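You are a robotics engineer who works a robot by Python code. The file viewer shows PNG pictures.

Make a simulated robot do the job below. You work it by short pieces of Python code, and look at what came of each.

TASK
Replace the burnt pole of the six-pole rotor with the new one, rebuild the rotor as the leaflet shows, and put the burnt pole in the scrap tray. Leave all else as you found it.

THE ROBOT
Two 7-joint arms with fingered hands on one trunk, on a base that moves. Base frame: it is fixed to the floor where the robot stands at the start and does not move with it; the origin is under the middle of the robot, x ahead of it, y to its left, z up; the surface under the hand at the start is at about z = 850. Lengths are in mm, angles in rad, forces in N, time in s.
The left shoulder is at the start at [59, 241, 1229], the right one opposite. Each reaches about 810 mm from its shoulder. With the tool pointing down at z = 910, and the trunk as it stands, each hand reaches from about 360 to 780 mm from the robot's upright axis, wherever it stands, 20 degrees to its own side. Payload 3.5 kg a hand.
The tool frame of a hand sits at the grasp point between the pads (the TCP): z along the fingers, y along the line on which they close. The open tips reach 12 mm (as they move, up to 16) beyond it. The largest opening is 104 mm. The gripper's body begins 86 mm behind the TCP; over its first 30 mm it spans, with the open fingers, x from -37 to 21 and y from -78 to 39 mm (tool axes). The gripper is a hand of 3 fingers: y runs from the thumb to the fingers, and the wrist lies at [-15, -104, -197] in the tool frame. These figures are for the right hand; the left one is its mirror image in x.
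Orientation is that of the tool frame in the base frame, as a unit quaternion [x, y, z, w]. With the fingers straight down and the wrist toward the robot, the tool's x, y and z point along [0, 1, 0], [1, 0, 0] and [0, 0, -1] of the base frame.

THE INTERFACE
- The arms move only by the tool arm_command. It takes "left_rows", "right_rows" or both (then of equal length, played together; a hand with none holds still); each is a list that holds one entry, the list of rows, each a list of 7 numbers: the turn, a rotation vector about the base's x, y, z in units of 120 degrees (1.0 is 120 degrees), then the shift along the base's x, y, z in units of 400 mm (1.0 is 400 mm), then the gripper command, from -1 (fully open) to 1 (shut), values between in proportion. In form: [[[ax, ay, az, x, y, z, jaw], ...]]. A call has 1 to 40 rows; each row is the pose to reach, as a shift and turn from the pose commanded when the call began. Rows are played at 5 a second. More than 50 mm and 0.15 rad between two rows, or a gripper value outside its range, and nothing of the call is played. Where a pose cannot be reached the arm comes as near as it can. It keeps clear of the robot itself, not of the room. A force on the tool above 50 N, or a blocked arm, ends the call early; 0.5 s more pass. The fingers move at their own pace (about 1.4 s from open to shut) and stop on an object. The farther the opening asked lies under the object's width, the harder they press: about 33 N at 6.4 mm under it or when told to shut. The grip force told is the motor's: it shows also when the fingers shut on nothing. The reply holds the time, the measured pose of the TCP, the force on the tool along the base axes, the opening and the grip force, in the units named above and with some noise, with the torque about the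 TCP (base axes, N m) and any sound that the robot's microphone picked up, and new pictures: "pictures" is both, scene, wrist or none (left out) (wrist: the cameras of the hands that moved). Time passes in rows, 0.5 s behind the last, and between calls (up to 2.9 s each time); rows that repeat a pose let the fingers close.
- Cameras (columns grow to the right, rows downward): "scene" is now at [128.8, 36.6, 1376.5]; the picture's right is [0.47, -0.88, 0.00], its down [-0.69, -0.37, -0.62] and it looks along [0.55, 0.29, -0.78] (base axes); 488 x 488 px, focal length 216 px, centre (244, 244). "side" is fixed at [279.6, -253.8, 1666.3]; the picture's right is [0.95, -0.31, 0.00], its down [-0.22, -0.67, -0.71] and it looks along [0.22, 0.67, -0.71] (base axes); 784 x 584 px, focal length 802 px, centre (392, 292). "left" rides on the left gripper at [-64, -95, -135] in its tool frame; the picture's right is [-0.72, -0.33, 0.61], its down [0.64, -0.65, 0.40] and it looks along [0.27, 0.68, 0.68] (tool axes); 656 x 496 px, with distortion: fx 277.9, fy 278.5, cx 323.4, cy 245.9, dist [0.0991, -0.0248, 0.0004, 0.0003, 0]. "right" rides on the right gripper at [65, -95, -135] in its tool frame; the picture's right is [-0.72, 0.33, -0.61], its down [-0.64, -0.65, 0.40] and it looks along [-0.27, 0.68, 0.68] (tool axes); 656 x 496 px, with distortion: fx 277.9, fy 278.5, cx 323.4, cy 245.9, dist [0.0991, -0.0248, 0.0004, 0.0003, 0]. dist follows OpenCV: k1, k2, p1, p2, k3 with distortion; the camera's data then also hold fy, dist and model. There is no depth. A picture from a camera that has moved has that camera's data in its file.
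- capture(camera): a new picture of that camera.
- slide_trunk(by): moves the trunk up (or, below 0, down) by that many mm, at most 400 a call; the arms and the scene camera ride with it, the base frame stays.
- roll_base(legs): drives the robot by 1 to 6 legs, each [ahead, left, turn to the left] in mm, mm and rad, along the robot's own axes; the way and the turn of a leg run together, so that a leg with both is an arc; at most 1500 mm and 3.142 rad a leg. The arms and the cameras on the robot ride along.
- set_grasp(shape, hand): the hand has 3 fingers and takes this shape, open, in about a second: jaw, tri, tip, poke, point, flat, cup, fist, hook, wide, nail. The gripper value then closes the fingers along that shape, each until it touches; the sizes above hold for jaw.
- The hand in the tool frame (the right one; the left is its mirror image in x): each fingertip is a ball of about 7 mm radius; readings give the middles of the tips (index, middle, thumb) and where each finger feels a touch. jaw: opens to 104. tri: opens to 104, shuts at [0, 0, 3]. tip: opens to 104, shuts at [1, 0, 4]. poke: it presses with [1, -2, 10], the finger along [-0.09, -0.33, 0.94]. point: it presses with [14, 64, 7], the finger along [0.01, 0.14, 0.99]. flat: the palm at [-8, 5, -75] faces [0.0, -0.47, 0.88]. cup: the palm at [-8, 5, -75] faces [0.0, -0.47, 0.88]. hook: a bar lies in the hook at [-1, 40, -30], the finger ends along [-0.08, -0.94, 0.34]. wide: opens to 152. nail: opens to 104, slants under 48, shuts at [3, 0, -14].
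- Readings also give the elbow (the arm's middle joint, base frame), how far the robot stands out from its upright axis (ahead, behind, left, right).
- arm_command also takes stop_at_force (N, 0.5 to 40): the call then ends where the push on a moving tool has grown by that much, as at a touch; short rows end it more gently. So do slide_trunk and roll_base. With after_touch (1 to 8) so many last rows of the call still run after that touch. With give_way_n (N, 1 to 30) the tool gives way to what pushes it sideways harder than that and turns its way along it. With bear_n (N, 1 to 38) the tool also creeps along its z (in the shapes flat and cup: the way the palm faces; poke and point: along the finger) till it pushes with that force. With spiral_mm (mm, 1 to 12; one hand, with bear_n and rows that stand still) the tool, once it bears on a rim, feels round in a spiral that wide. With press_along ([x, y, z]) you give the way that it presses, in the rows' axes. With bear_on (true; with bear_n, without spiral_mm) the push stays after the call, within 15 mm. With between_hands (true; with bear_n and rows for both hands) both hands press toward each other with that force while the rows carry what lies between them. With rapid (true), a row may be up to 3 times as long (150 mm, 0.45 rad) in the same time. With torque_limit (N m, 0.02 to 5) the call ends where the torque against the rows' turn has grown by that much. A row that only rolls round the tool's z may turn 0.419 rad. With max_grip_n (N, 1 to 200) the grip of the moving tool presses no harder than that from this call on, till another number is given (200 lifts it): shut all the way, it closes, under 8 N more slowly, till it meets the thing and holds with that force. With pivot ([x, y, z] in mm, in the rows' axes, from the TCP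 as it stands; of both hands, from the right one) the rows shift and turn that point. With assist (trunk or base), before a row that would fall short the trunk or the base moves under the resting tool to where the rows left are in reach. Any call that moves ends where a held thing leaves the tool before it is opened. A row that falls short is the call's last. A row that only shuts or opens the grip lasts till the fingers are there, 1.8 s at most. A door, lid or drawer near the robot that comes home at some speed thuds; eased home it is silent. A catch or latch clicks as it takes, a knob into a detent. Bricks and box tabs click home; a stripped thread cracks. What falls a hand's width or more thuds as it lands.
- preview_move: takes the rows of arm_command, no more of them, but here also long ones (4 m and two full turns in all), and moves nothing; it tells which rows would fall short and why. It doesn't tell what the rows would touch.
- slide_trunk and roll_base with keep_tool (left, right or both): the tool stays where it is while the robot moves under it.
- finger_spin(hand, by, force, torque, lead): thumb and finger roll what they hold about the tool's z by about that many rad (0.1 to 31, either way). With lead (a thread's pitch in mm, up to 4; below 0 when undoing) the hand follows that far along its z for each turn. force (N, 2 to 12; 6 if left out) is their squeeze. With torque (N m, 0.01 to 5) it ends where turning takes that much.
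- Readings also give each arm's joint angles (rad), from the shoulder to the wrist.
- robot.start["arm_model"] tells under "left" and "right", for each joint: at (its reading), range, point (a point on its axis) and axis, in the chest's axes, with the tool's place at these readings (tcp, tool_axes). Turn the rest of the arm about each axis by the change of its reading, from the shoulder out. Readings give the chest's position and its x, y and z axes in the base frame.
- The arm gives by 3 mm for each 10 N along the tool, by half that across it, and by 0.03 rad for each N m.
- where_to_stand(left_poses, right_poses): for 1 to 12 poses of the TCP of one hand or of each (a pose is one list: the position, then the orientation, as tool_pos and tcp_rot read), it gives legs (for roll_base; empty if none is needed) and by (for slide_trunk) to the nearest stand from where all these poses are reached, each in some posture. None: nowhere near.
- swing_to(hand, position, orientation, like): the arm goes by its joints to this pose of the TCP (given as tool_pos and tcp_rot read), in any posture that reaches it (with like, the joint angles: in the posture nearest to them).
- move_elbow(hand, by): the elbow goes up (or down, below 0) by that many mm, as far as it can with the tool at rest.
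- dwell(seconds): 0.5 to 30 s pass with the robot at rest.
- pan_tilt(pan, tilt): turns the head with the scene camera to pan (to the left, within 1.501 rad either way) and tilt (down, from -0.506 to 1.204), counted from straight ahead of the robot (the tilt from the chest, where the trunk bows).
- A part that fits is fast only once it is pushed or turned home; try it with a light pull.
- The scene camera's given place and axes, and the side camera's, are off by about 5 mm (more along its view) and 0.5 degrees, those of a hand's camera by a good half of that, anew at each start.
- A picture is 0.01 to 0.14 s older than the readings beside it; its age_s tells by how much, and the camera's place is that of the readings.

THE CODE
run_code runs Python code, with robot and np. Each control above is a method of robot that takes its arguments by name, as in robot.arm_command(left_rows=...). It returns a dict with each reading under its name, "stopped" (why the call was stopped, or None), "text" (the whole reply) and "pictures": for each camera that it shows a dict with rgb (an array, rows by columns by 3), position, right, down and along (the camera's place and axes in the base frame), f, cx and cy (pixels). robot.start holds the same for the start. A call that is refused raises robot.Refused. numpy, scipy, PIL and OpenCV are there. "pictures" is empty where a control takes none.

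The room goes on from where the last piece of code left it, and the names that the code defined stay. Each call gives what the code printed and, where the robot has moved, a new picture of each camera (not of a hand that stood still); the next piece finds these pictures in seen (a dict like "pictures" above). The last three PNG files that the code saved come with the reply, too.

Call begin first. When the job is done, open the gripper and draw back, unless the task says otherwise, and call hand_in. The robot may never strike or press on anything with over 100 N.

Request:
begin()

```text
The code runs in /workdir/runs/start0.
t: 0.0
left_tool_pos: [390.6, 412.3, 1111.6]
left_tcp_rot: [0.707, 0.707, 0.001, -0.001]
left_force: [-0.6, 0.2, -0.6]
left_moment: [-0.04, -0.02, 0.02]
left_finger_gap: 103.6
left_grip_force: 0.1
left_shape: jaw
left_fingertips: [[-6.1, 58.0, 3.0], [10.9, 59.0, 4.1], [0.3, -58.5, 2.9]]
left_joint angles: [0.14, 1.229, 0.524, 2.243, 1.281, -1.651, 0.473]
left_elbow: [86.7, 527.6, 1142.2]
right_tool_pos: [554.4, 15.9, 1088.6]
right_tcp_rot: [0.707, 0.707, 0.0, 0.0]
right_force: [-0.1, 0.3, -0.2]
right_moment: [0.0, 0.03, -0.01]
right_finger_gap: 103.6
right_grip_force: 0.0
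right_shape: jaw
right_fingertips: [[5.7, 58.1, 2.4], [-11.3, 59.1, 3.4], [-0.1, -59.2, 1.8]]
right_joint angles: [1.543, 0.117, -1.201, 1.503, -2.37, 1.703, -1.963]
right_elbow: [360.0, -248.1, 1199.8]
trunk travel left (down, up): [-325.0, 429.0]
robot x, y, heading: [3.6, 2.8, 0.002]
stands out: [630.0, 240.0, 602.0, 315.0]
chest position: [38.4, 1.0, 1231.7]
chest axes: [[0.9941, 0.0, -0.1082], [0.0, 1.0, 0.0], [0.1082, 0.0, 0.9941]]
head pan, tilt: [0.49, 0.901]
at 0 s; pictures: scene, right, left, side
```

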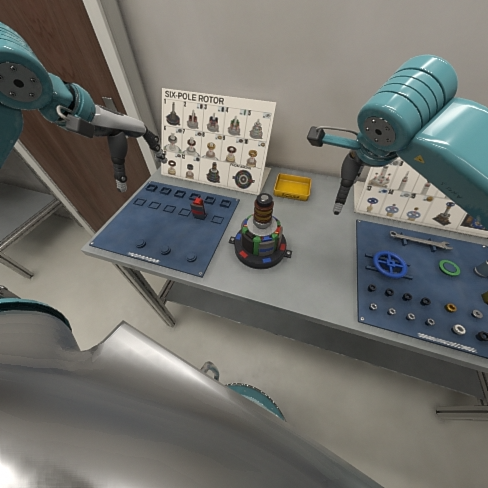

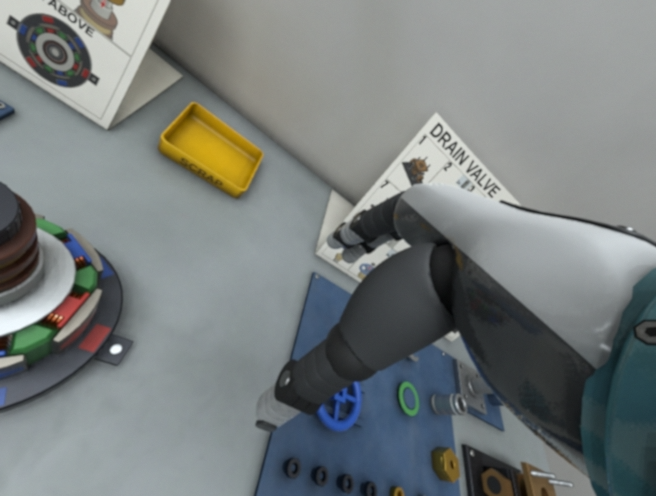

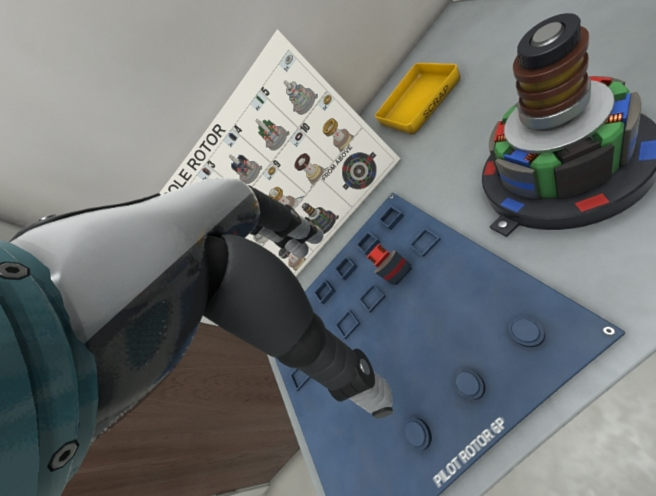

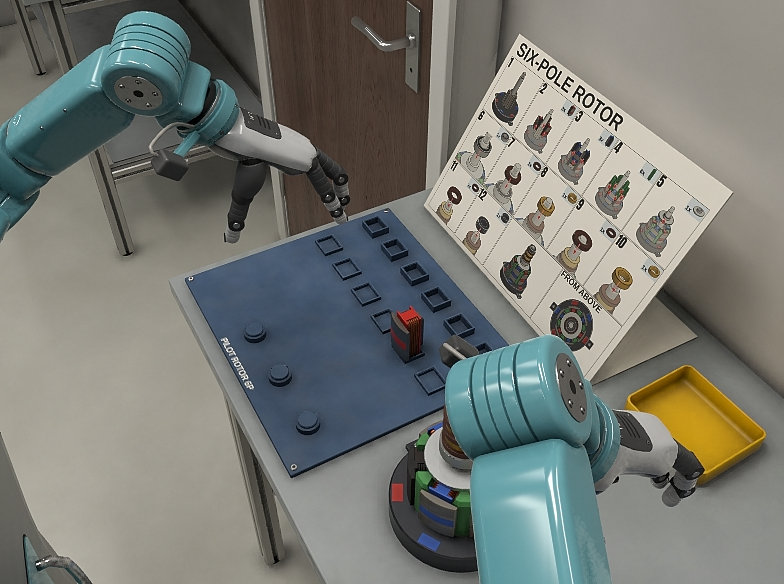

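```python
import numpy as np, cv2, json
from PIL import Image
from scipy.spatial.transform import Rotation as R
print(robot.start.keys())
print(json.dumps(robot.start['arm_model'],default=lambda o:o.tolist())[:3500])
for k,v in robot.start['pictures'].items():
    print(k,{a:(b if a!='rgb' else b.shape) for a,b in v.items()})
def save(img,name,box=None,s=1):
    if isinstance(img,dict): img=img['rgb']
    if box is not None: img=img[box[1]:box[3],box[0]:box[2]]
    im=Image.fromarray(np.ascontiguousarray(img))
    if s!=1: im=im.resize((int(im.width*s),int(im.height*s)),Image.LANCZOS)
    im.save(name)
P=robot.start['pictures']
save(P['side'],'a.png',(410,20,750,390),3.5)
save(P['left'],'b.png',(440,0,656,260),4)
save(P['scene'],'c.png',(80,70,330,300),4)
```

```text
dict_keys(['stopped', 'text', 't', 'left_tool_pos', 'left_tcp_rot', 'left_force', 'left_moment', 'left_finger_gap', 'left_grip_force', 'left_shape', 'left_fingertips', 'left_joint angles', 'left_elbow', 'right_tool_pos', 'right_tcp_rot', 'right_force', 'right_moment', 'right_finger_gap', 'right_grip_force', 'right_shape', 'right_fingertips', 'right_joint angles', 'right_elbow', 'trunk travel left (down, up)', 'robot x, y, heading', 'stands out', 'chest position', 'chest axes', 'head pan, tilt', 'pictures', 'arm_model'])
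{"left": {"at": [0.13875, 1.22871, 0.52412, 2.24205, 1.28055, -1.65108, 0.47316], "range": [[-1.15192, 2.96706], [-0.40143, 2.56563], [-2.56563, 2.56563], [0.03491, 2.51327], [-2.86234, 2.86234], [-2.00713, 2.00713], [-3.00197, 3.00197]], "point": [[20.0, 173.5, 0.0], [20.0, 240.5, 0.0], [24.2, 325.8, -30.1], [56.8, 529.5, -83.4], [124.7, 513.2, -21.0], [236.6, 427.2, 105.1], [274.3, 427.1, 65.0]], "axis": [[0.0, -1.0, 0.0], [0.9904, 0.0, 0.1384], [-0.0464, -0.942, 0.3323], [0.6085, -0.2905, -0.7385], [-0.5915, 0.4544, -0.6661], [-0.3327, -0.89, -0.3117], [-0.6846, 0.0007, 0.7289]], "slides": [false, false, false, false, false, false, false], "tcp": [361.8, 411.9, -79.7], "tool_axes": [[0.0007, 1.0, -0.0003], [0.9941, -0.0006, 0.1081], [0.1081, -0.0004, -0.9941]]}, "right": {"at": [1.54287, 0.11606, -1.20061, 1.50273, -2.37016, 1.70379, -1.9628], "range": [[-1.15192, 2.96706], [-0.40143, 2.56563], [-2.56563, 2.56563], [0.03491, 2.51327], [-2.86234, 2.86234], [-2.00713, 2.00713], [-3.00197, 3.00197]], "point": [[20.0, -173.5, 0.0], [20.0, -240.5, 0.0], [109.8, -251.0, -2.5], [322.8, -248.9, 1.9], [367.6, -172.4, 32.1], [402.7, 1.0, 99.5], [440.3, 1.0, 59.4]], "axis": [[0.0, -1.0, 0.0], [-0.028, 0.0, -0.9996], [0.9929, -0.1159, -0.0278], [-0.0158, -0.3594, 0.933], [0.1854, 0.9159, 0.356], [-0.6737, 0.3822, -0.6326], [0.6845, 0.0, -0.729]], "slides": [false, false, false, false, false, false, false], "tcp": [527.8, 16.1, -85.3], "tool_axes": [[0.0001, 1.0, 0.0], [0.9942, -0.0001, 0.108], [0.108, 0.0, -0.9942]]}}
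scene {'position': array([ 128.8,   36.6, 1376.5]), 'right': array([ 0.4708, -0.8823,  0.    ]), 'down': array([-0.6915, -0.369 , -0.621 ]), 'along': array([ 0.5479,  0.2924, -0.7838]), 'f': 215.5, 'cx': 244.0, 'cy': 244.0, 'age_s': 0.028, 'rgb': (488, 488, 3)}
right {'position': array([ 459.2,   80.4, 1225.2]), 'right': array([ 0.3263, -0.7198,  0.6127]), 'down': array([-0.6535, -0.6401, -0.4041]), 'along': array([ 0.683 , -0.2685, -0.6792]), 'f': 277.9, 'cx': 323.4, 'cy': 245.9, 'fy': 278.5, 'dist': array([ 0.0991, -0.0248,  0.0004,  0.0003,  0.    ]), 'model': 'radial', 'age_s': 0.047, 'rgb': (496, 656, 3)}
left {'position': array([ 295. ,  346.7, 1246.1]), 'right': array([-0.3264, -0.7195, -0.613 ]), 'down': array([-0.6515,  0.6411, -0.4055]), 'along': array([ 0.6848,  0.2671, -0.678 ]), 'f': 277.9, 'cx': 323.4, 'cy': 245.9, 'fy': 278.5, 'dist': array([ 0.0991, -0.0248,  0.0004,  0.0003,  0.    ]), 'model': 'radial', 'age_s': 0.039, 'rgb': (496, 656, 3)}
side {'position': array([ 279.6, -253.8, 1666.3]), 'right': array([ 0.9499, -0.3126,  0.    ]), 'down': array([-0.2211, -0.6719, -0.7069]), 'along': array([ 0.221 ,  0.6715, -0.7073]), 'f': 802.3, 'cx': 392.0, 'cy': 292.0, 'age_s': 0.077, 'rgb': (584, 784, 3)}
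at 0 s; pictures: a.png, b.png, c.png
```

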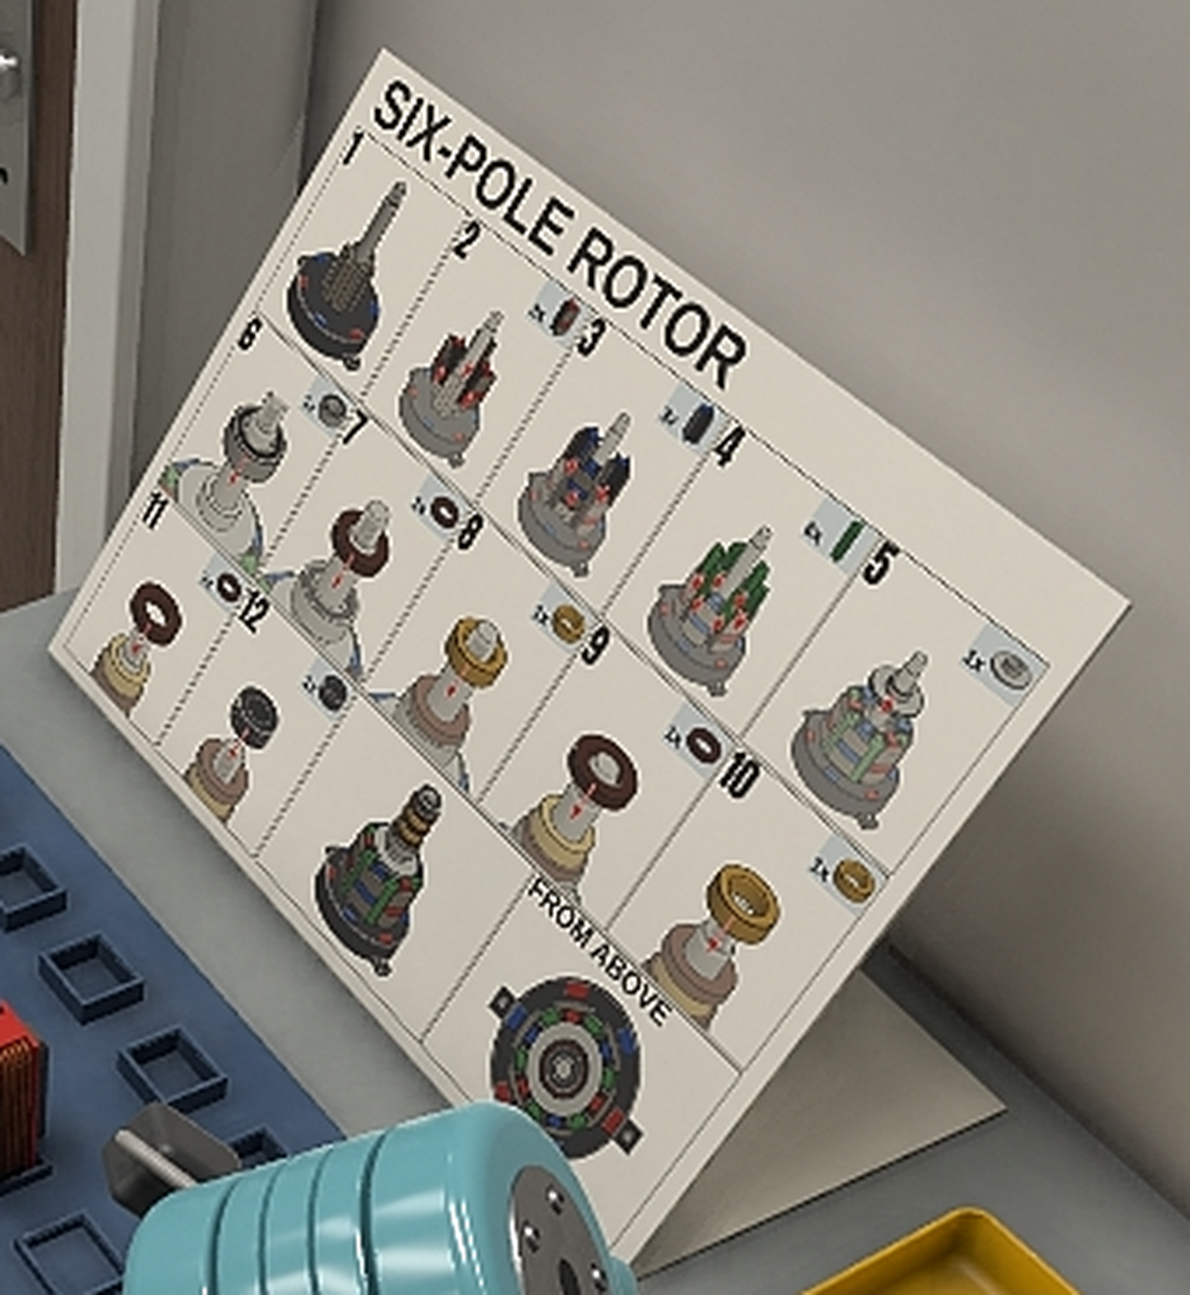

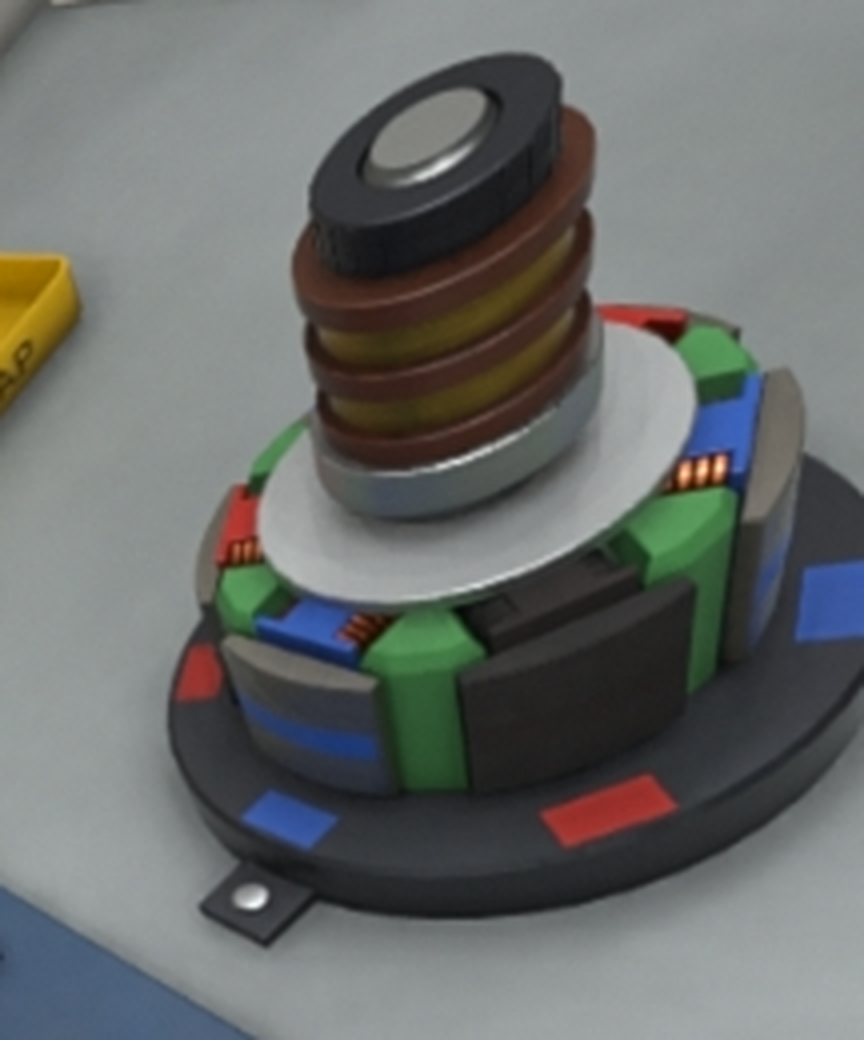

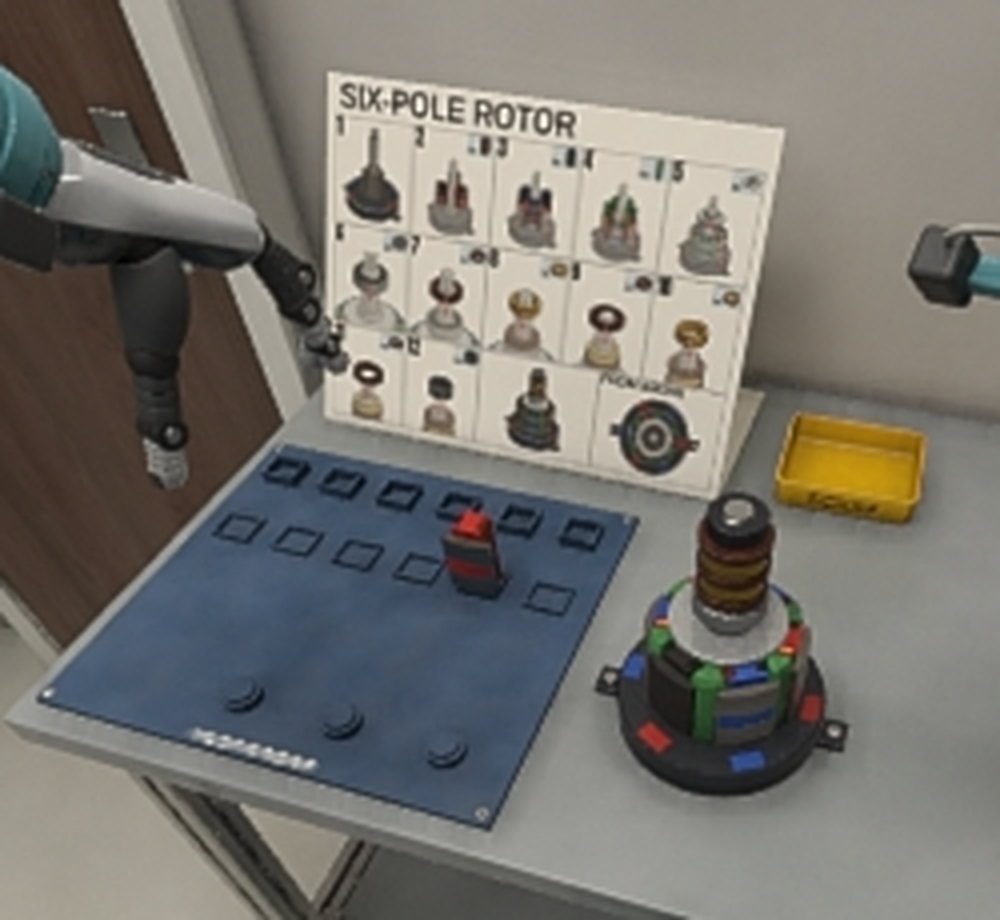

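```python
def Kof(c):
    return np.array([[c['f'],0,c['cx']],[0,c.get('fy',c['f']),c['cy']],[0,0,1.]])
def Rc(c):
    M=np.array([c['right'],c['down'],c['along']]).T
    U,S,Vt=np.linalg.svd(M); return U@Vt
def ray(c,u,v):
    if 'dist' in c:
        p=cv2.undistortPointsIter(np.array([[[u,v]]],float),Kof(c),np.array(c['dist']),None,None,(3,50,1e-9))[0,0]
    else: p=[(u-c['cx'])/c['f'],(v-c['cy'])/c['f']]
    d=Rc(c)@np.array([p[0],p[1],1.]); return np.array(c['position'],float),d/np.linalg.norm(d)
def onz(c,u,v,z):
    o,d=ray(c,u,v); return o+d*(z-o[2])/d[2]
def proj(c,X):
    X=np.atleast_2d(np.array(X,float)); q=(X-c['position'])@Rc(c)
    p,_=cv2.projectPoints(q,np.zeros(3),np.zeros(3),Kof(c),np.array(c.get('dist',np.zeros(5)),float))
    return p[:,0,:]
def tri(obs):
    A=np.zeros((3,3));b=np.zeros(3);rs=[]
    for c,u,v in obs:
        o,d=ray(c,u,v);M=np.eye(3)-np.outer(d,d);A+=M;b+=M@o;rs.append((o,M))
    X=np.linalg.solve(A,b);return X,[round(float(np.linalg.norm(M@(X-o))),1) for o,M in rs]
np.set_printoptions(precision=2,suppress=True,linewidth=150)
S,L,Rt,D=P['scene'],P['left'],P['right'],P['side']
print('shaft top',tri([(S,80+738/4,70+510/4),(L,440+428/4,132/4)]))
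print('lug L',tri([(S,80+609/4,70+679/4),(L,440+251/4,897/4)]))
print('lug R',tri([(S,80+835/4,70+732/4),(Rt,116,349)]))
for n,(a,b,c) in dict(peg1=((141,243),(417,432),(254,329)),peg2=((165.5,249.5),(469,383),(279,372)),peg3=((191.5,257),(526,330),(307,419))).items():
    print(n,tri([(S,*a),(L,*b),(D,*c)]))
print('new pole top',tri([(S,198,200),(L,378,253),(D,408,315)]))
print('mat corners',[onz(D,*p,852) for p in [(190,279),(293,467),(386,211)]])
print('tray',onz(S,293,187,855),onz(D,695,425,855))
print('leaflet',tri([(D,519,34),(S,162,88),(L,278,30)]),tri([(D,519,34),(S,162,88)]),tri([(D,733,192),(S,276,102),(L,278,30)]), onz(D,424,207,850),onz(S,258,194,850))
```

```text
shaft top (array([ 501.05,  180.88, 1051.62]), [0.9, 0.9])
lug L (array([484.14, 264.35, 871.15]), [3.7, 3.7])
lug R (array([522.57,  90.84, 860.89]), [5.6, 5.6])
peg1 (array([338.09, 490.2 , 878.3 ]), [2.9, 9.7, 8.5])
peg2 (array([353.6 , 411.46, 875.38]), [3.2, 8.4, 8.7])
peg3 (array([369.74, 331.55, 871.6 ]), [2.9, 8.1, 8.2])
new pole top (array([516.46, 398.49, 942.32]), [4.4, 4.7, 7.6])
mat corners [array([262.52, 636.81, 852.  ]), array([332.1 , 278.82, 852.  ]), array([582.05, 695.85, 852.  ])]
tray [834.06 196.   855.  ] [813.98 181.17 855.  ]
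leaflet (array([ 547.2 ,  373.56, 1243.91]), [89.6, 66.2, 71.2]) (array([ 783.03,  705.72, 1122.  ]), [4.9, 4.9]) (array([ 859.29,  304.99, 1117.32]), [5.3, 8.0, 3.0]) [643.97 688.7  850.  ] [736.95 300.52 850.  ]
at 0 s; pictures: none, as the robot has not moved
```

```python
last=robot.start
def upd(r):
    global last
    if 'left_tool_pos' in r: last=r
    return r
def pos(h='left'): return np.array(last[h+'_tool_pos'],float)
def rot(h='left'): return R.from_quat(last[h+'_tcp_rot'])
JAW={'left':-1.,'right':-1.}
def g(gap): return float(np.clip(1-2*gap/104.,-1,1))
RD=R.from_matrix(np.array([[0,1,0],[1,0,0],[0,0,-1.]]).T)
def down(yaw_deg): return R.from_euler('z',yaw_deg,degrees=True)*RD
def row(dp,rv,j): return [float(x) for x in list(np.array(rv)/np.radians(120))+list(np.array(dp)/400.)+[j]]
def info(r=None,h='left'):
    r=r or last
    M=R.from_quat(r[h+'_tcp_rot']).as_matrix()
    print(f"t={r['t']} {h} pos",np.array(r[h+'_tool_pos']),'yaw %.1f'%np.degrees(np.arctan2(M[1,1],M[0,1])),'z',M[:,2].round(3).tolist(),'F',r[h+'_force'],'M',r[h+'_moment'],'gap',r[h+'_finger_gap'],'grip',r[h+'_grip_force'],'stop:',r.get('stopped'))
def mkrows(dp,rv,j,v=30,w=0.1,hold=0):
    n=int(max(1,np.ceil(np.linalg.norm(dp)/v),np.ceil(np.linalg.norm(rv)/w)))
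    return [row(np.array(dp)*(i+1)/n,np.array(rv)*(i+1)/n,j) for i in range(n)]+[row(dp,rv,j)]*hold
def cmd(rows,h='left',**kw):
    r=robot.arm_command(**{h+'_rows':[rows]},**kw); upd(r); JAW[h]=rows[-1][6]; return r
def go(p=None,Rr=None,j=None,h='left',v=30,w=0.1,hold=1,quiet=False,**kw):
    j=JAW[h] if j is None else j
    dp=np.zeros(3) if p is None else np.array(p,float)-pos(h)
    rv=np.zeros(3) if Rr is None else (Rr*rot(h).inv()).as_rotvec()
    r=cmd(mkrows(dp,rv,j,v,w,hold),h,**kw)
    if not quiet: info(r,h)
    return r
def rel(dp=(0,0,0),rv=(0,0,0),j=None,h='left',v=30,w=0.1,hold=1,quiet=False,**kw):
    j=JAW[h] if j is None else j
    r=cmd(mkrows(np.array(dp,float),np.array(rv,float),j,v,w,hold),h,**kw)
    if not quiet: info(r,h)
    return r
def prev(p,Rr,h='left'):
    dp=np.array(p,float)-pos(h); rv=(Rr*rot(h).inv()).as_rotvec()
    return robot.preview_move(**{h+'_rows':[mkrows(dp,rv,JAW[h],40,0.13)]})['text']
def cap(n):
    r=robot.capture(camera=n); return r['pictures'][n]
print(prev([430,-260,1130],down(0),'right'))
r=go([430,-260,1130],down(0),h='right')
print(r['text'])
```

```text
every row is in reach
right fingertips at the last pose, as now bent (base frame): [[488.0, -254.0, 1127.0], [489.0, -271.0, 1126.0], [371.0, -260.0, 1128.0]]
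t=2.8 right pos [ 429.9 -258.4 1129.8] yaw 0.1 z [0.0, 0.0, -1.0] F [0.2, 0.7, 0.3] M [0.02, 0.04, 0.04] gap 103.6 grip 0.0 stop: None
t: 2.8
left_tool_pos: [390.8, 412.6, 1111.3]
left_tcp_rot: [0.707, 0.707, 0.0, 0.0]
left_force: [-0.7, -0.1, -0.6]
left_moment: [0.01, 0.0, -0.01]
left_finger_gap: 103.6
left_grip_force: 0.1
left_shape: jaw
left_fingertips: [[-6.1, 58.0, 3.0], [10.9, 59.0, 4.1], [0.3, -58.5, 2.9]]
left_joint angles: [0.138, 1.229, 0.524, 2.243, 1.281, -1.651, 0.473]
left_elbow: [86.7, 527.6, 1142.2]
right_tool_pos: [429.9, -258.4, 1129.8]
right_tcp_rot: [0.707, 0.708, 0.0, 0.0]
right_force: [0.2, 0.7, 0.3]
right_moment: [0.02, 0.04, 0.04]
right_finger_gap: 103.6
right_grip_force: 0.0
right_shape: jaw
right_fingertips: [[5.7, 58.1, 2.4], [-11.3, 59.1, 3.4], [-0.1, -59.2, 1.8]]
right_joint angles: [1.546, 1.15, -1.021, 2.316, -1.906, 1.637, -2.072]
right_elbow: [203.1, -505.6, 1222.2]
right joints allow a turn about the tool's z of: [5.411, -0.698]
trunk travel left (down, up): [-325.0, 429.0]
robot x, y, heading: [3.6, 2.8, 0.002]
stands out: [506.0, 240.0, 602.0, 575.0]
chest position: [38.7, 1.3, 1231.8]
chest axes: [[0.9941, 0.0, -0.1084], [0.0, 1.0, -0.0002], [0.1084, 0.0002, 0.9941]]
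head pan, tilt: [0.49, 0.901]
at 3 s; pictures: scene, right, side
```

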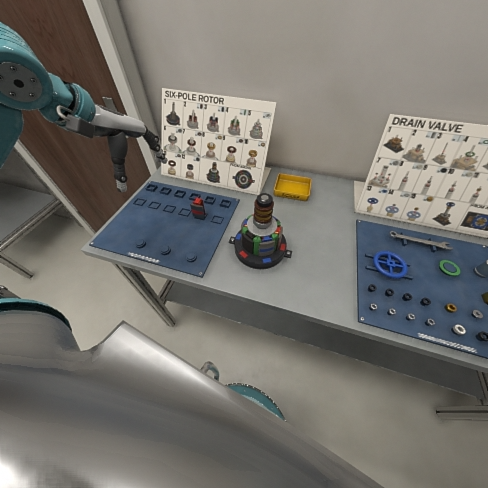

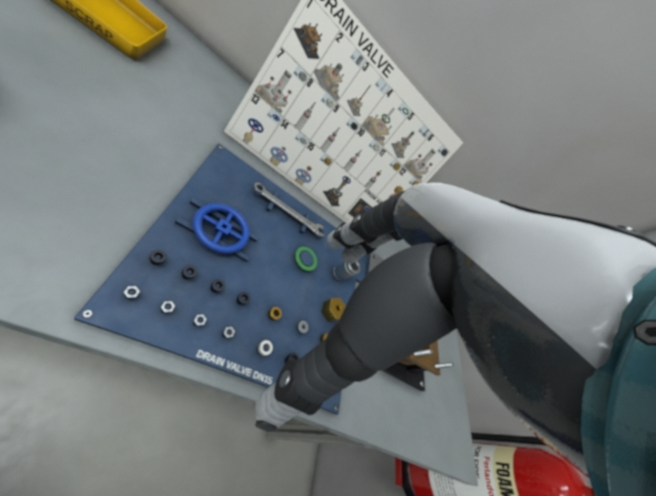

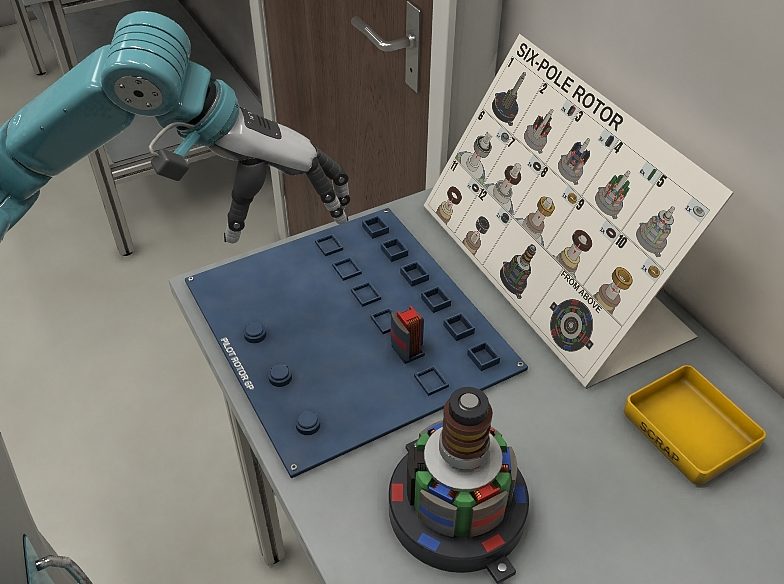

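```python
D=seen['side']; D0=D
save(D,'a.png',(370,370,550,584),5)
print(onz(D,585,386,850),onz(D,424,207,850))
c=robot.start['pictures']['left']
T0=R.from_quat(robot.start['left_tcp_rot']); 
CAMP={'left':np.array([-64,-95,-135.]),'right':np.array([65,-95,-135.])}
CAMR={}
for h in ('left','right'):
    c=robot.start['pictures'][h]; T0=R.from_quat(robot.start[h+'_tcp_rot'])
    CAMR[h]=T0.as_matrix().T@Rc(c); CAMP[h]=T0.inv().apply(c['position']-np.array(robot.start[h+'_tool_pos']))
    print(h,CAMP[h],CAMR[h].T.round(4).tolist())
def lookpos(X,Rr,dist,px=(480,170),h='left'):
    d=np.array([(px[0]-323.4)/278,(px[1]-245.9)/278,1]);d/=np.linalg.norm(d)
    return np.array(X)-Rr.apply(CAMP[h]+CAMR[h]@d*dist)
Rl=R.from_euler('z',33,degrees=True)*R.from_euler('y',-22,degrees=True)*RD
p=lookpos([745,520,975],Rl,240); print(p,Rl.as_matrix()[:,2])
n=np.array([-0.87,-0.21,0.44])
for q in ([0,0,0],[0,60,10],[0,74,-60],[0,-104,-197]):
    w=p+Rl.apply(q); print(w,(w-np.array([690,495,850]))@n)
print(prev(p,Rl))
```

```text
[717.21 280.9  850.  ] [643.97 688.7  850.  ]
left [ -65.22  -95.6  -134.69] [[-0.7212, -0.3264, 0.611], [0.64, -0.6516, 0.4073], [0.2651, 0.6848, 0.6788]]
right [  64.5  -95.2 -136.6] [[-0.7198, 0.3263, -0.6127], [-0.6401, -0.6535, 0.4041], [-0.2685, 0.683, 0.6792]]
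[ 625.48  596.76 1006.18] [ 0.31  0.2  -0.93]
[ 625.48  596.76 1006.18] 103.47571190263359
[ 675.28  629.1  1019.38] 59.17040243485997
[ 664.18  621.89 1089.53] 101.2116278286207
[ 482.72  504.05 1149.87] 310.3745842948576
every row is in reach
left fingertips at the last pose, as now bent (base frame): [[674.0, 621.0, 1026.0], [666.0, 636.0, 1026.0], [579.0, 567.0, 984.0]]
at 3 s; pictures: scene, side, a.png
```

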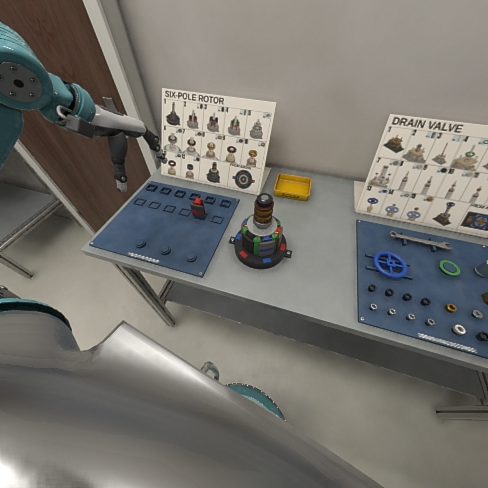

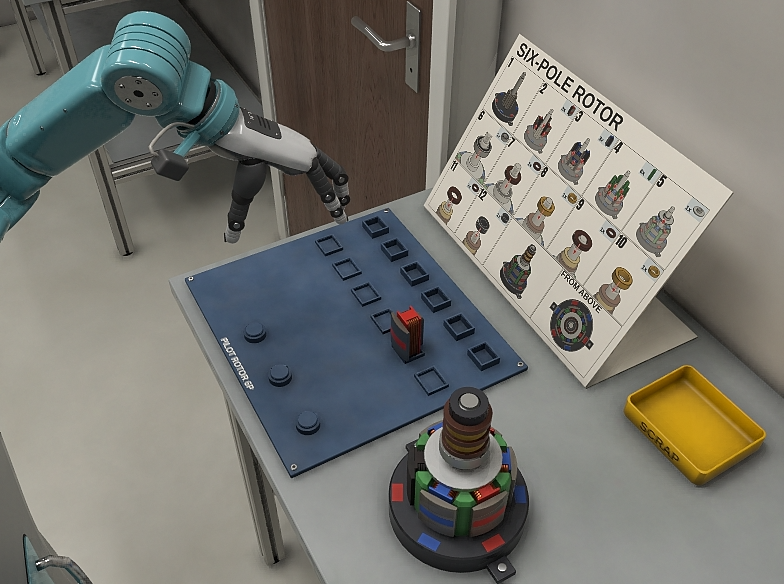

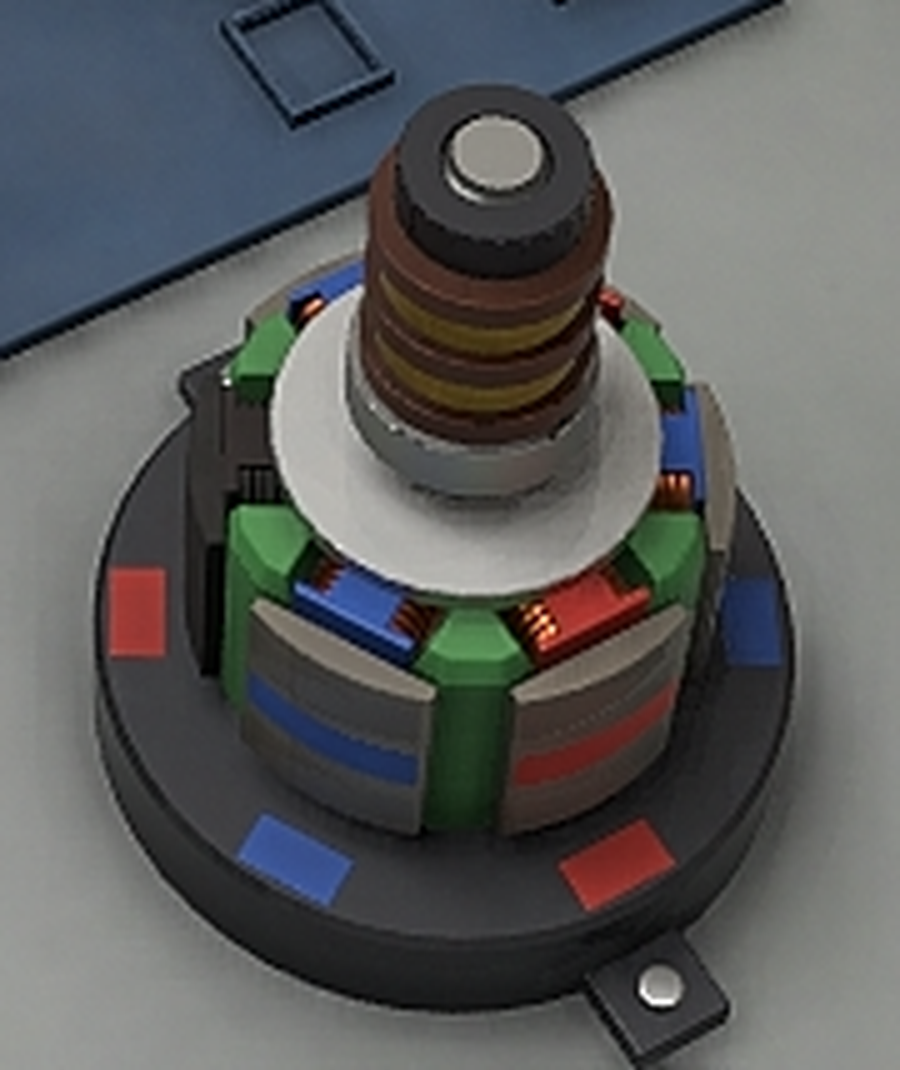

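```python
r=go([560,560,1090],Rl,j=g(15))
r=go([612,592,1015],Rl,v=20,hold=2,pictures='wrist')
L1=r['pictures']['left']
def rectify(c,O,ex,ey,w,h,s=3):
    xs,ys=np.meshgrid(np.arange(int(w*s))/s,np.arange(int(h*s))/s)
    X=np.array(O)+xs[...,None]*np.array(ex)+ys[...,None]*np.array(ey)
    q=(X-c['position'])@Rc(c); x=q[...,0]/q[...,2]; y=q[...,1]/q[...,2]
    if 'dist' in c:
        k1,k2,p1,p2,k3=c['dist']; r2=x*x+y*y; f=1+k1*r2+k2*r2*r2
        x,y=x*f+2*p1*x*y+p2*(r2+2*x*x),y*f+p1*(r2+2*y*y)+2*p2*x*y
    u=x*c['f']+c['cx']; v=y*c.get('fy',c['f'])+c['cy']
    u[q[...,2]<=0]=-100
    return cv2.remap(c['rgb'],u.astype('f4'),v.astype('f4'),cv2.INTER_CUBIC)
ex=np.array([73,-408,0.]);ex/=np.linalg.norm(ex)
ey=np.array([-125,-22,-270.]);ey/=np.linalg.norm(ey)
O=np.array([644,689,850.])-ey*300-ex*10
save(rectify(L1,O,ex,ey,440,320,3),'a.png')
```

```text
t=5.0 left pos [ 559.1  560.2 1089.1] yaw 33.0 z [0.31, 0.205, -0.928] F [0.4, 0.2, -1.2] M [0.01, -0.01, -0.02] gap 14.0 grip 0.1 stop: None
t=6.5 left pos [ 613.4  590.8 1014.9] yaw 33.1 z [0.314, 0.205, -0.927] F [-0.5, 1.2, -0.1] M [0.03, -0.01, 0.03] gap 14.1 grip 0.0 stop: None
at 7 s; pictures: scene, left, side, a.png
```

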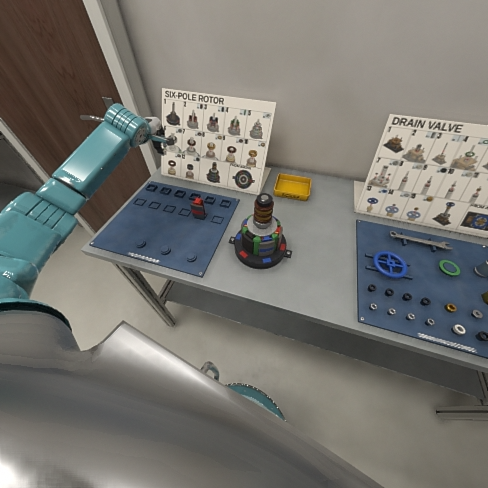

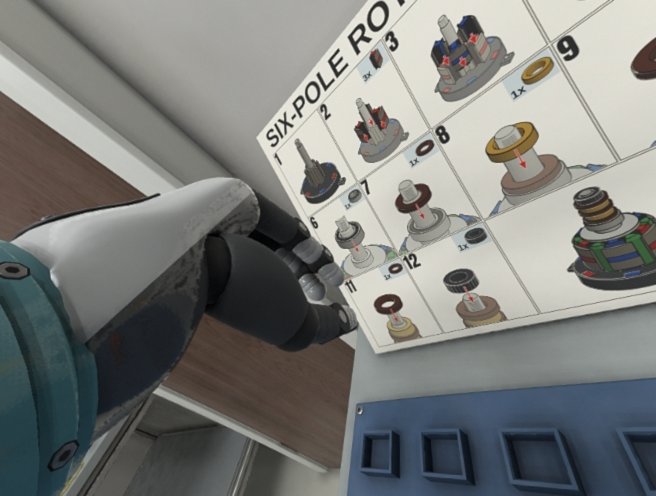

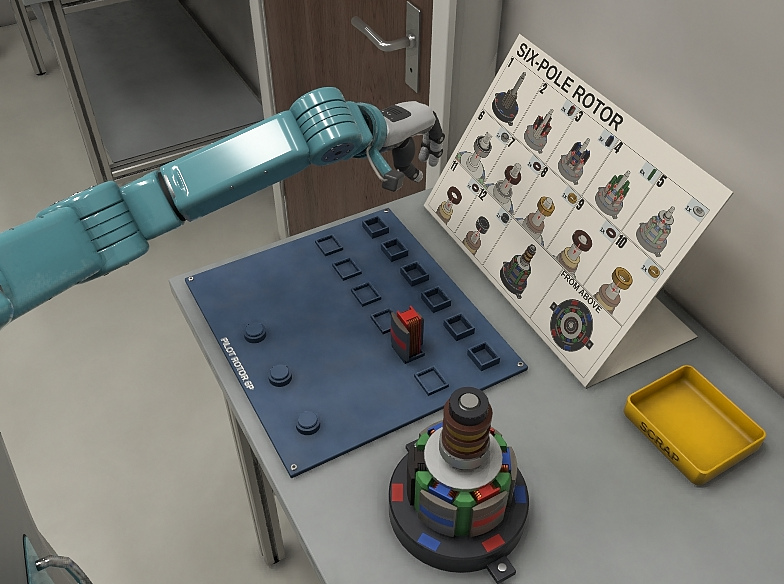

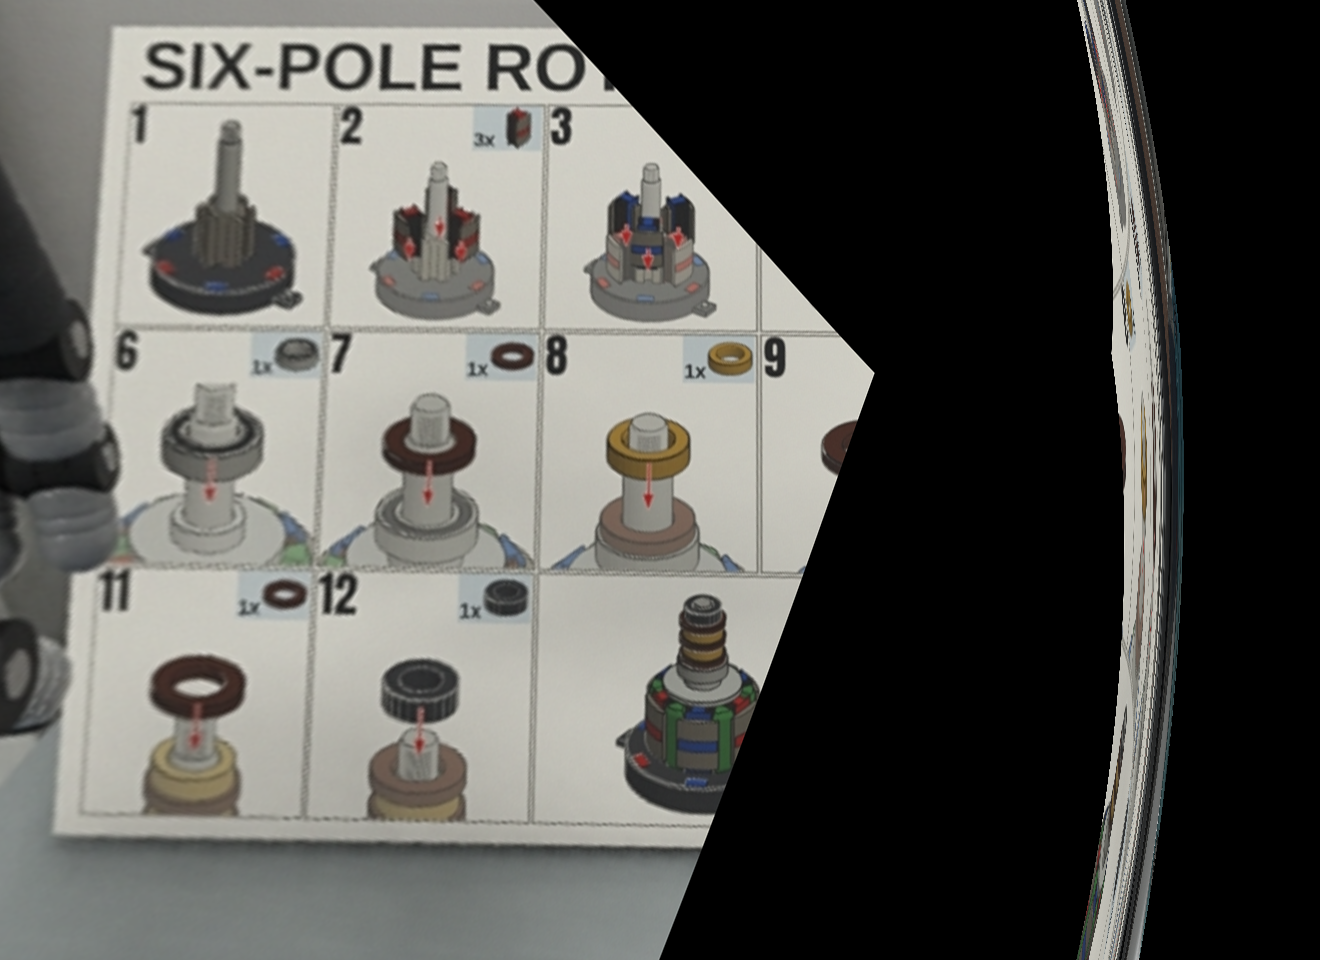

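```python
r=go([640,430,1045],Rl,v=20,hold=2,pictures='wrist')
L2=r['pictures']['left']
save(rectify(L2,O+ex*180,ex,ey,260,300,4),'a.png')
```

```text
t=8.8 left pos [ 639.6  430.1 1047.2] yaw 33.0 z [0.317, 0.205, -0.926] F [0.4, -0.6, 0.1] M [0.02, -0.01, -0.01] gap 14.1 grip 0.0 stop: None
at 9 s; pictures: scene, left, side, a.png
```

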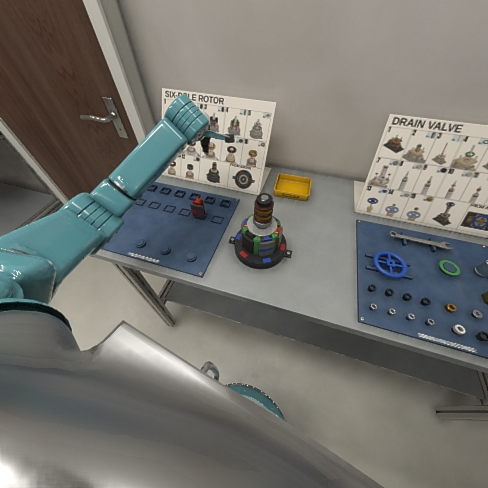

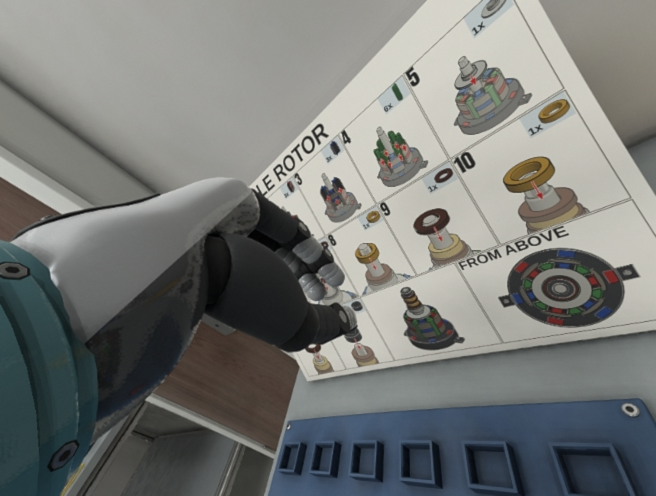

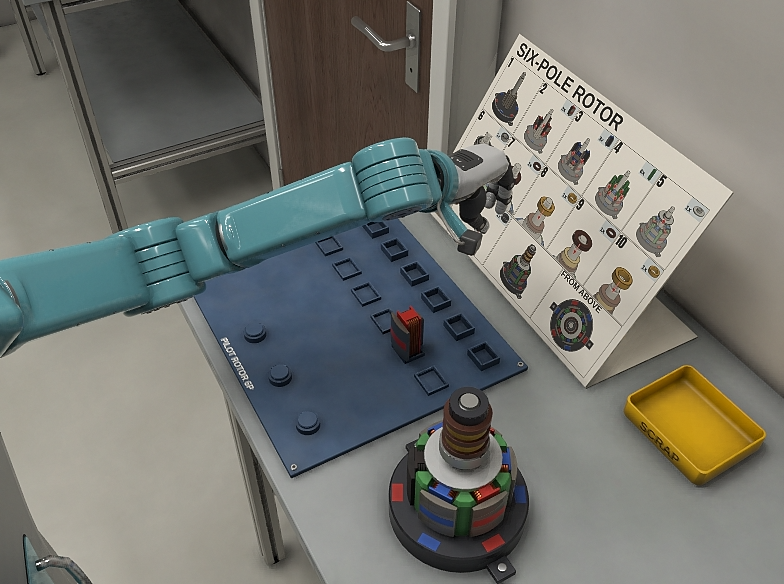

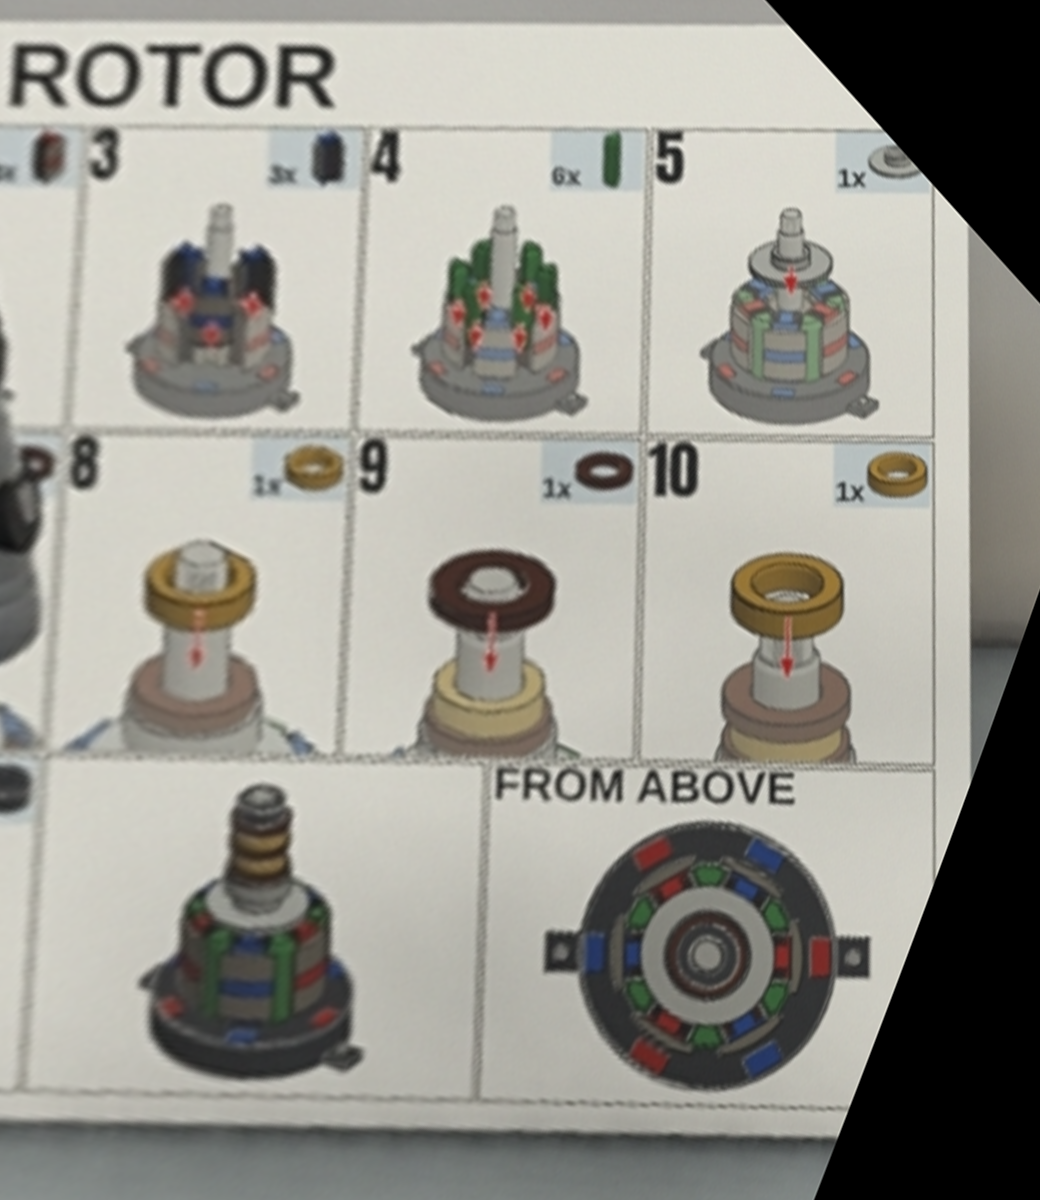

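```python
r=go([560,400,1130],down(20),j=-1)
for yaw in (-60,-40,-20,0,20,40,60,80,100,130):
    print(yaw,prev([501,181,1110],down(yaw)).split('\n')[0][:200])
VIEWS=[]
def view(h='left'):
    r=robot.dwell(seconds=0.5); upd(r)
    r=robot.capture(camera=h); upd(r)
    c=dict(r['pictures'][h]); c['tp']=pos(h); c['tq']=np.array(last[h+'_tcp_rot']); c['h']=h; c['q']=np.array(last[h+'_joint angles'])
    VIEWS.append(c); return c
r=go([501,181,1110],down(20))
c=view(); print(c['position'],c['tp'],c['tq'], c['tp']+R.from_quat(c['tq']).apply(CAMP['left']))
```

```text
t=10.5 left pos [ 559.5  399.6 1131.6] yaw 19.5 z [0.001, -0.006, -1.0] F [-0.2, -0.3, 0.3] M [-0.02, 0.02, 0.01] gap 102.6 grip 0.0 stop: None
-60 every row is in reach
-40 every row is in reach
-20 every row is in reach
0 every row is in reach
20 every row is in reach
40 every row is in reach
60 every row is in reach
80 every row is in reach
100 every row is in reach
130 every row is in reach
t=12.6 left pos [ 500.6  180.7 1108.3] yaw 20.4 z [0.004, 0.002, -1.0] F [-0.3, 0.5, -0.4] M [-0.01, -0.02, -0.01] gap 102.6 grip 0.0 stop: None
[ 434.2   86.2 1243.1] [ 500.6  180.6 1108.4] [0.57 0.82 0.   0.  ] [ 432.81   86.46 1242.85]
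at 13 s; pictures: scene, left, side
```

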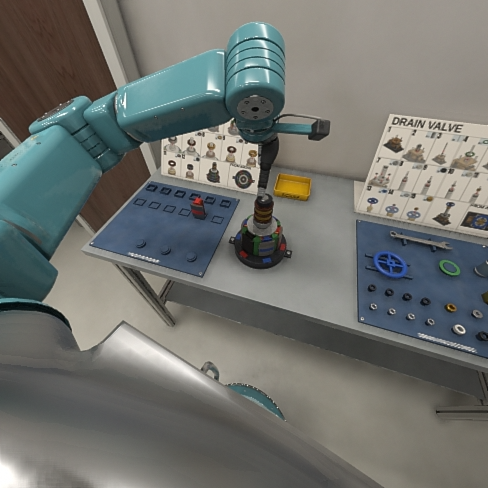

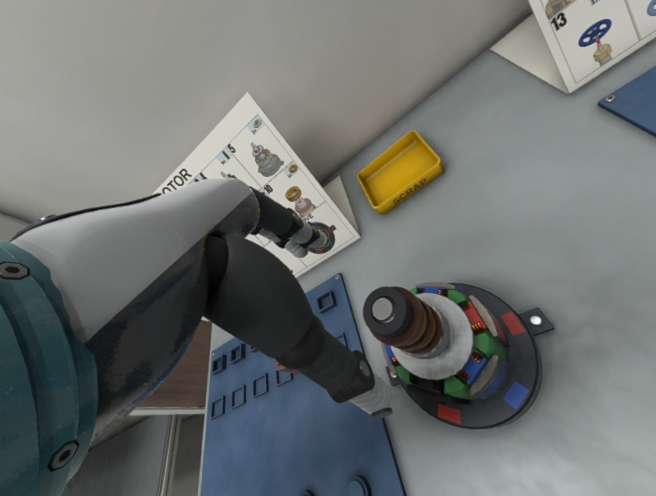

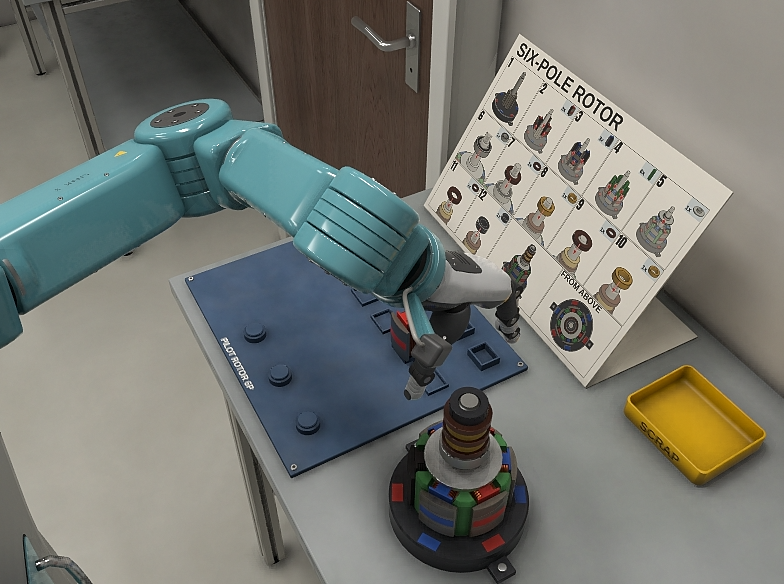

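```python
for i in range(4):
    r=robot.capture(camera='left'); c=r['pictures']['left']; T=R.from_quat(r['left_tcp_rot'])
    print(r['t'],r['left_tool_pos'],r['left_tcp_rot'],c['position'],c['along'].tolist(),T.inv().apply(c['position']-np.array(r['left_tool_pos'])))
for yaw,p in [(-20,(501,181,1090)),(-55,(501,181,1090)),(0,(470,230,1090)),(50,(501,181,1090)),(85,(501,181,1090)),(120,(501,181,1090))]:
    go(p,down(yaw),w=0.13); c=view(); print(last['left_joint angles'],last['left_elbow'],last['chest position'])
def montage(imgs,name,cols=3):
    h=max(i.shape[0] for i in imgs);w=max(i.shape[1] for i in imgs);rows=(len(imgs)+cols-1)//cols
    M=np.zeros((h*rows,w*cols,3),'u1')
    for k,i in enumerate(imgs): M[(k//cols)*h:(k//cols)*h+i.shape[0],(k%cols)*w:(k%cols)*w+i.shape[1]]=i
    Image.fromarray(M).save(name)
montage([v['rgb'] for v in VIEWS[1:]],'a.png',3)
```

```text
Traceback (most recent call last):
  File "code8", line 3, in <module>
    r=robot.capture(camera='left'); c=r['pictures']['left']; T=R.from_quat(r['left_tcp_rot'])
                                                                           ~^^^^^^^^^^^^^^^^
KeyError: 'left_tcp_rot'
at 13 s; pictures: none, as the robot has not moved
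```

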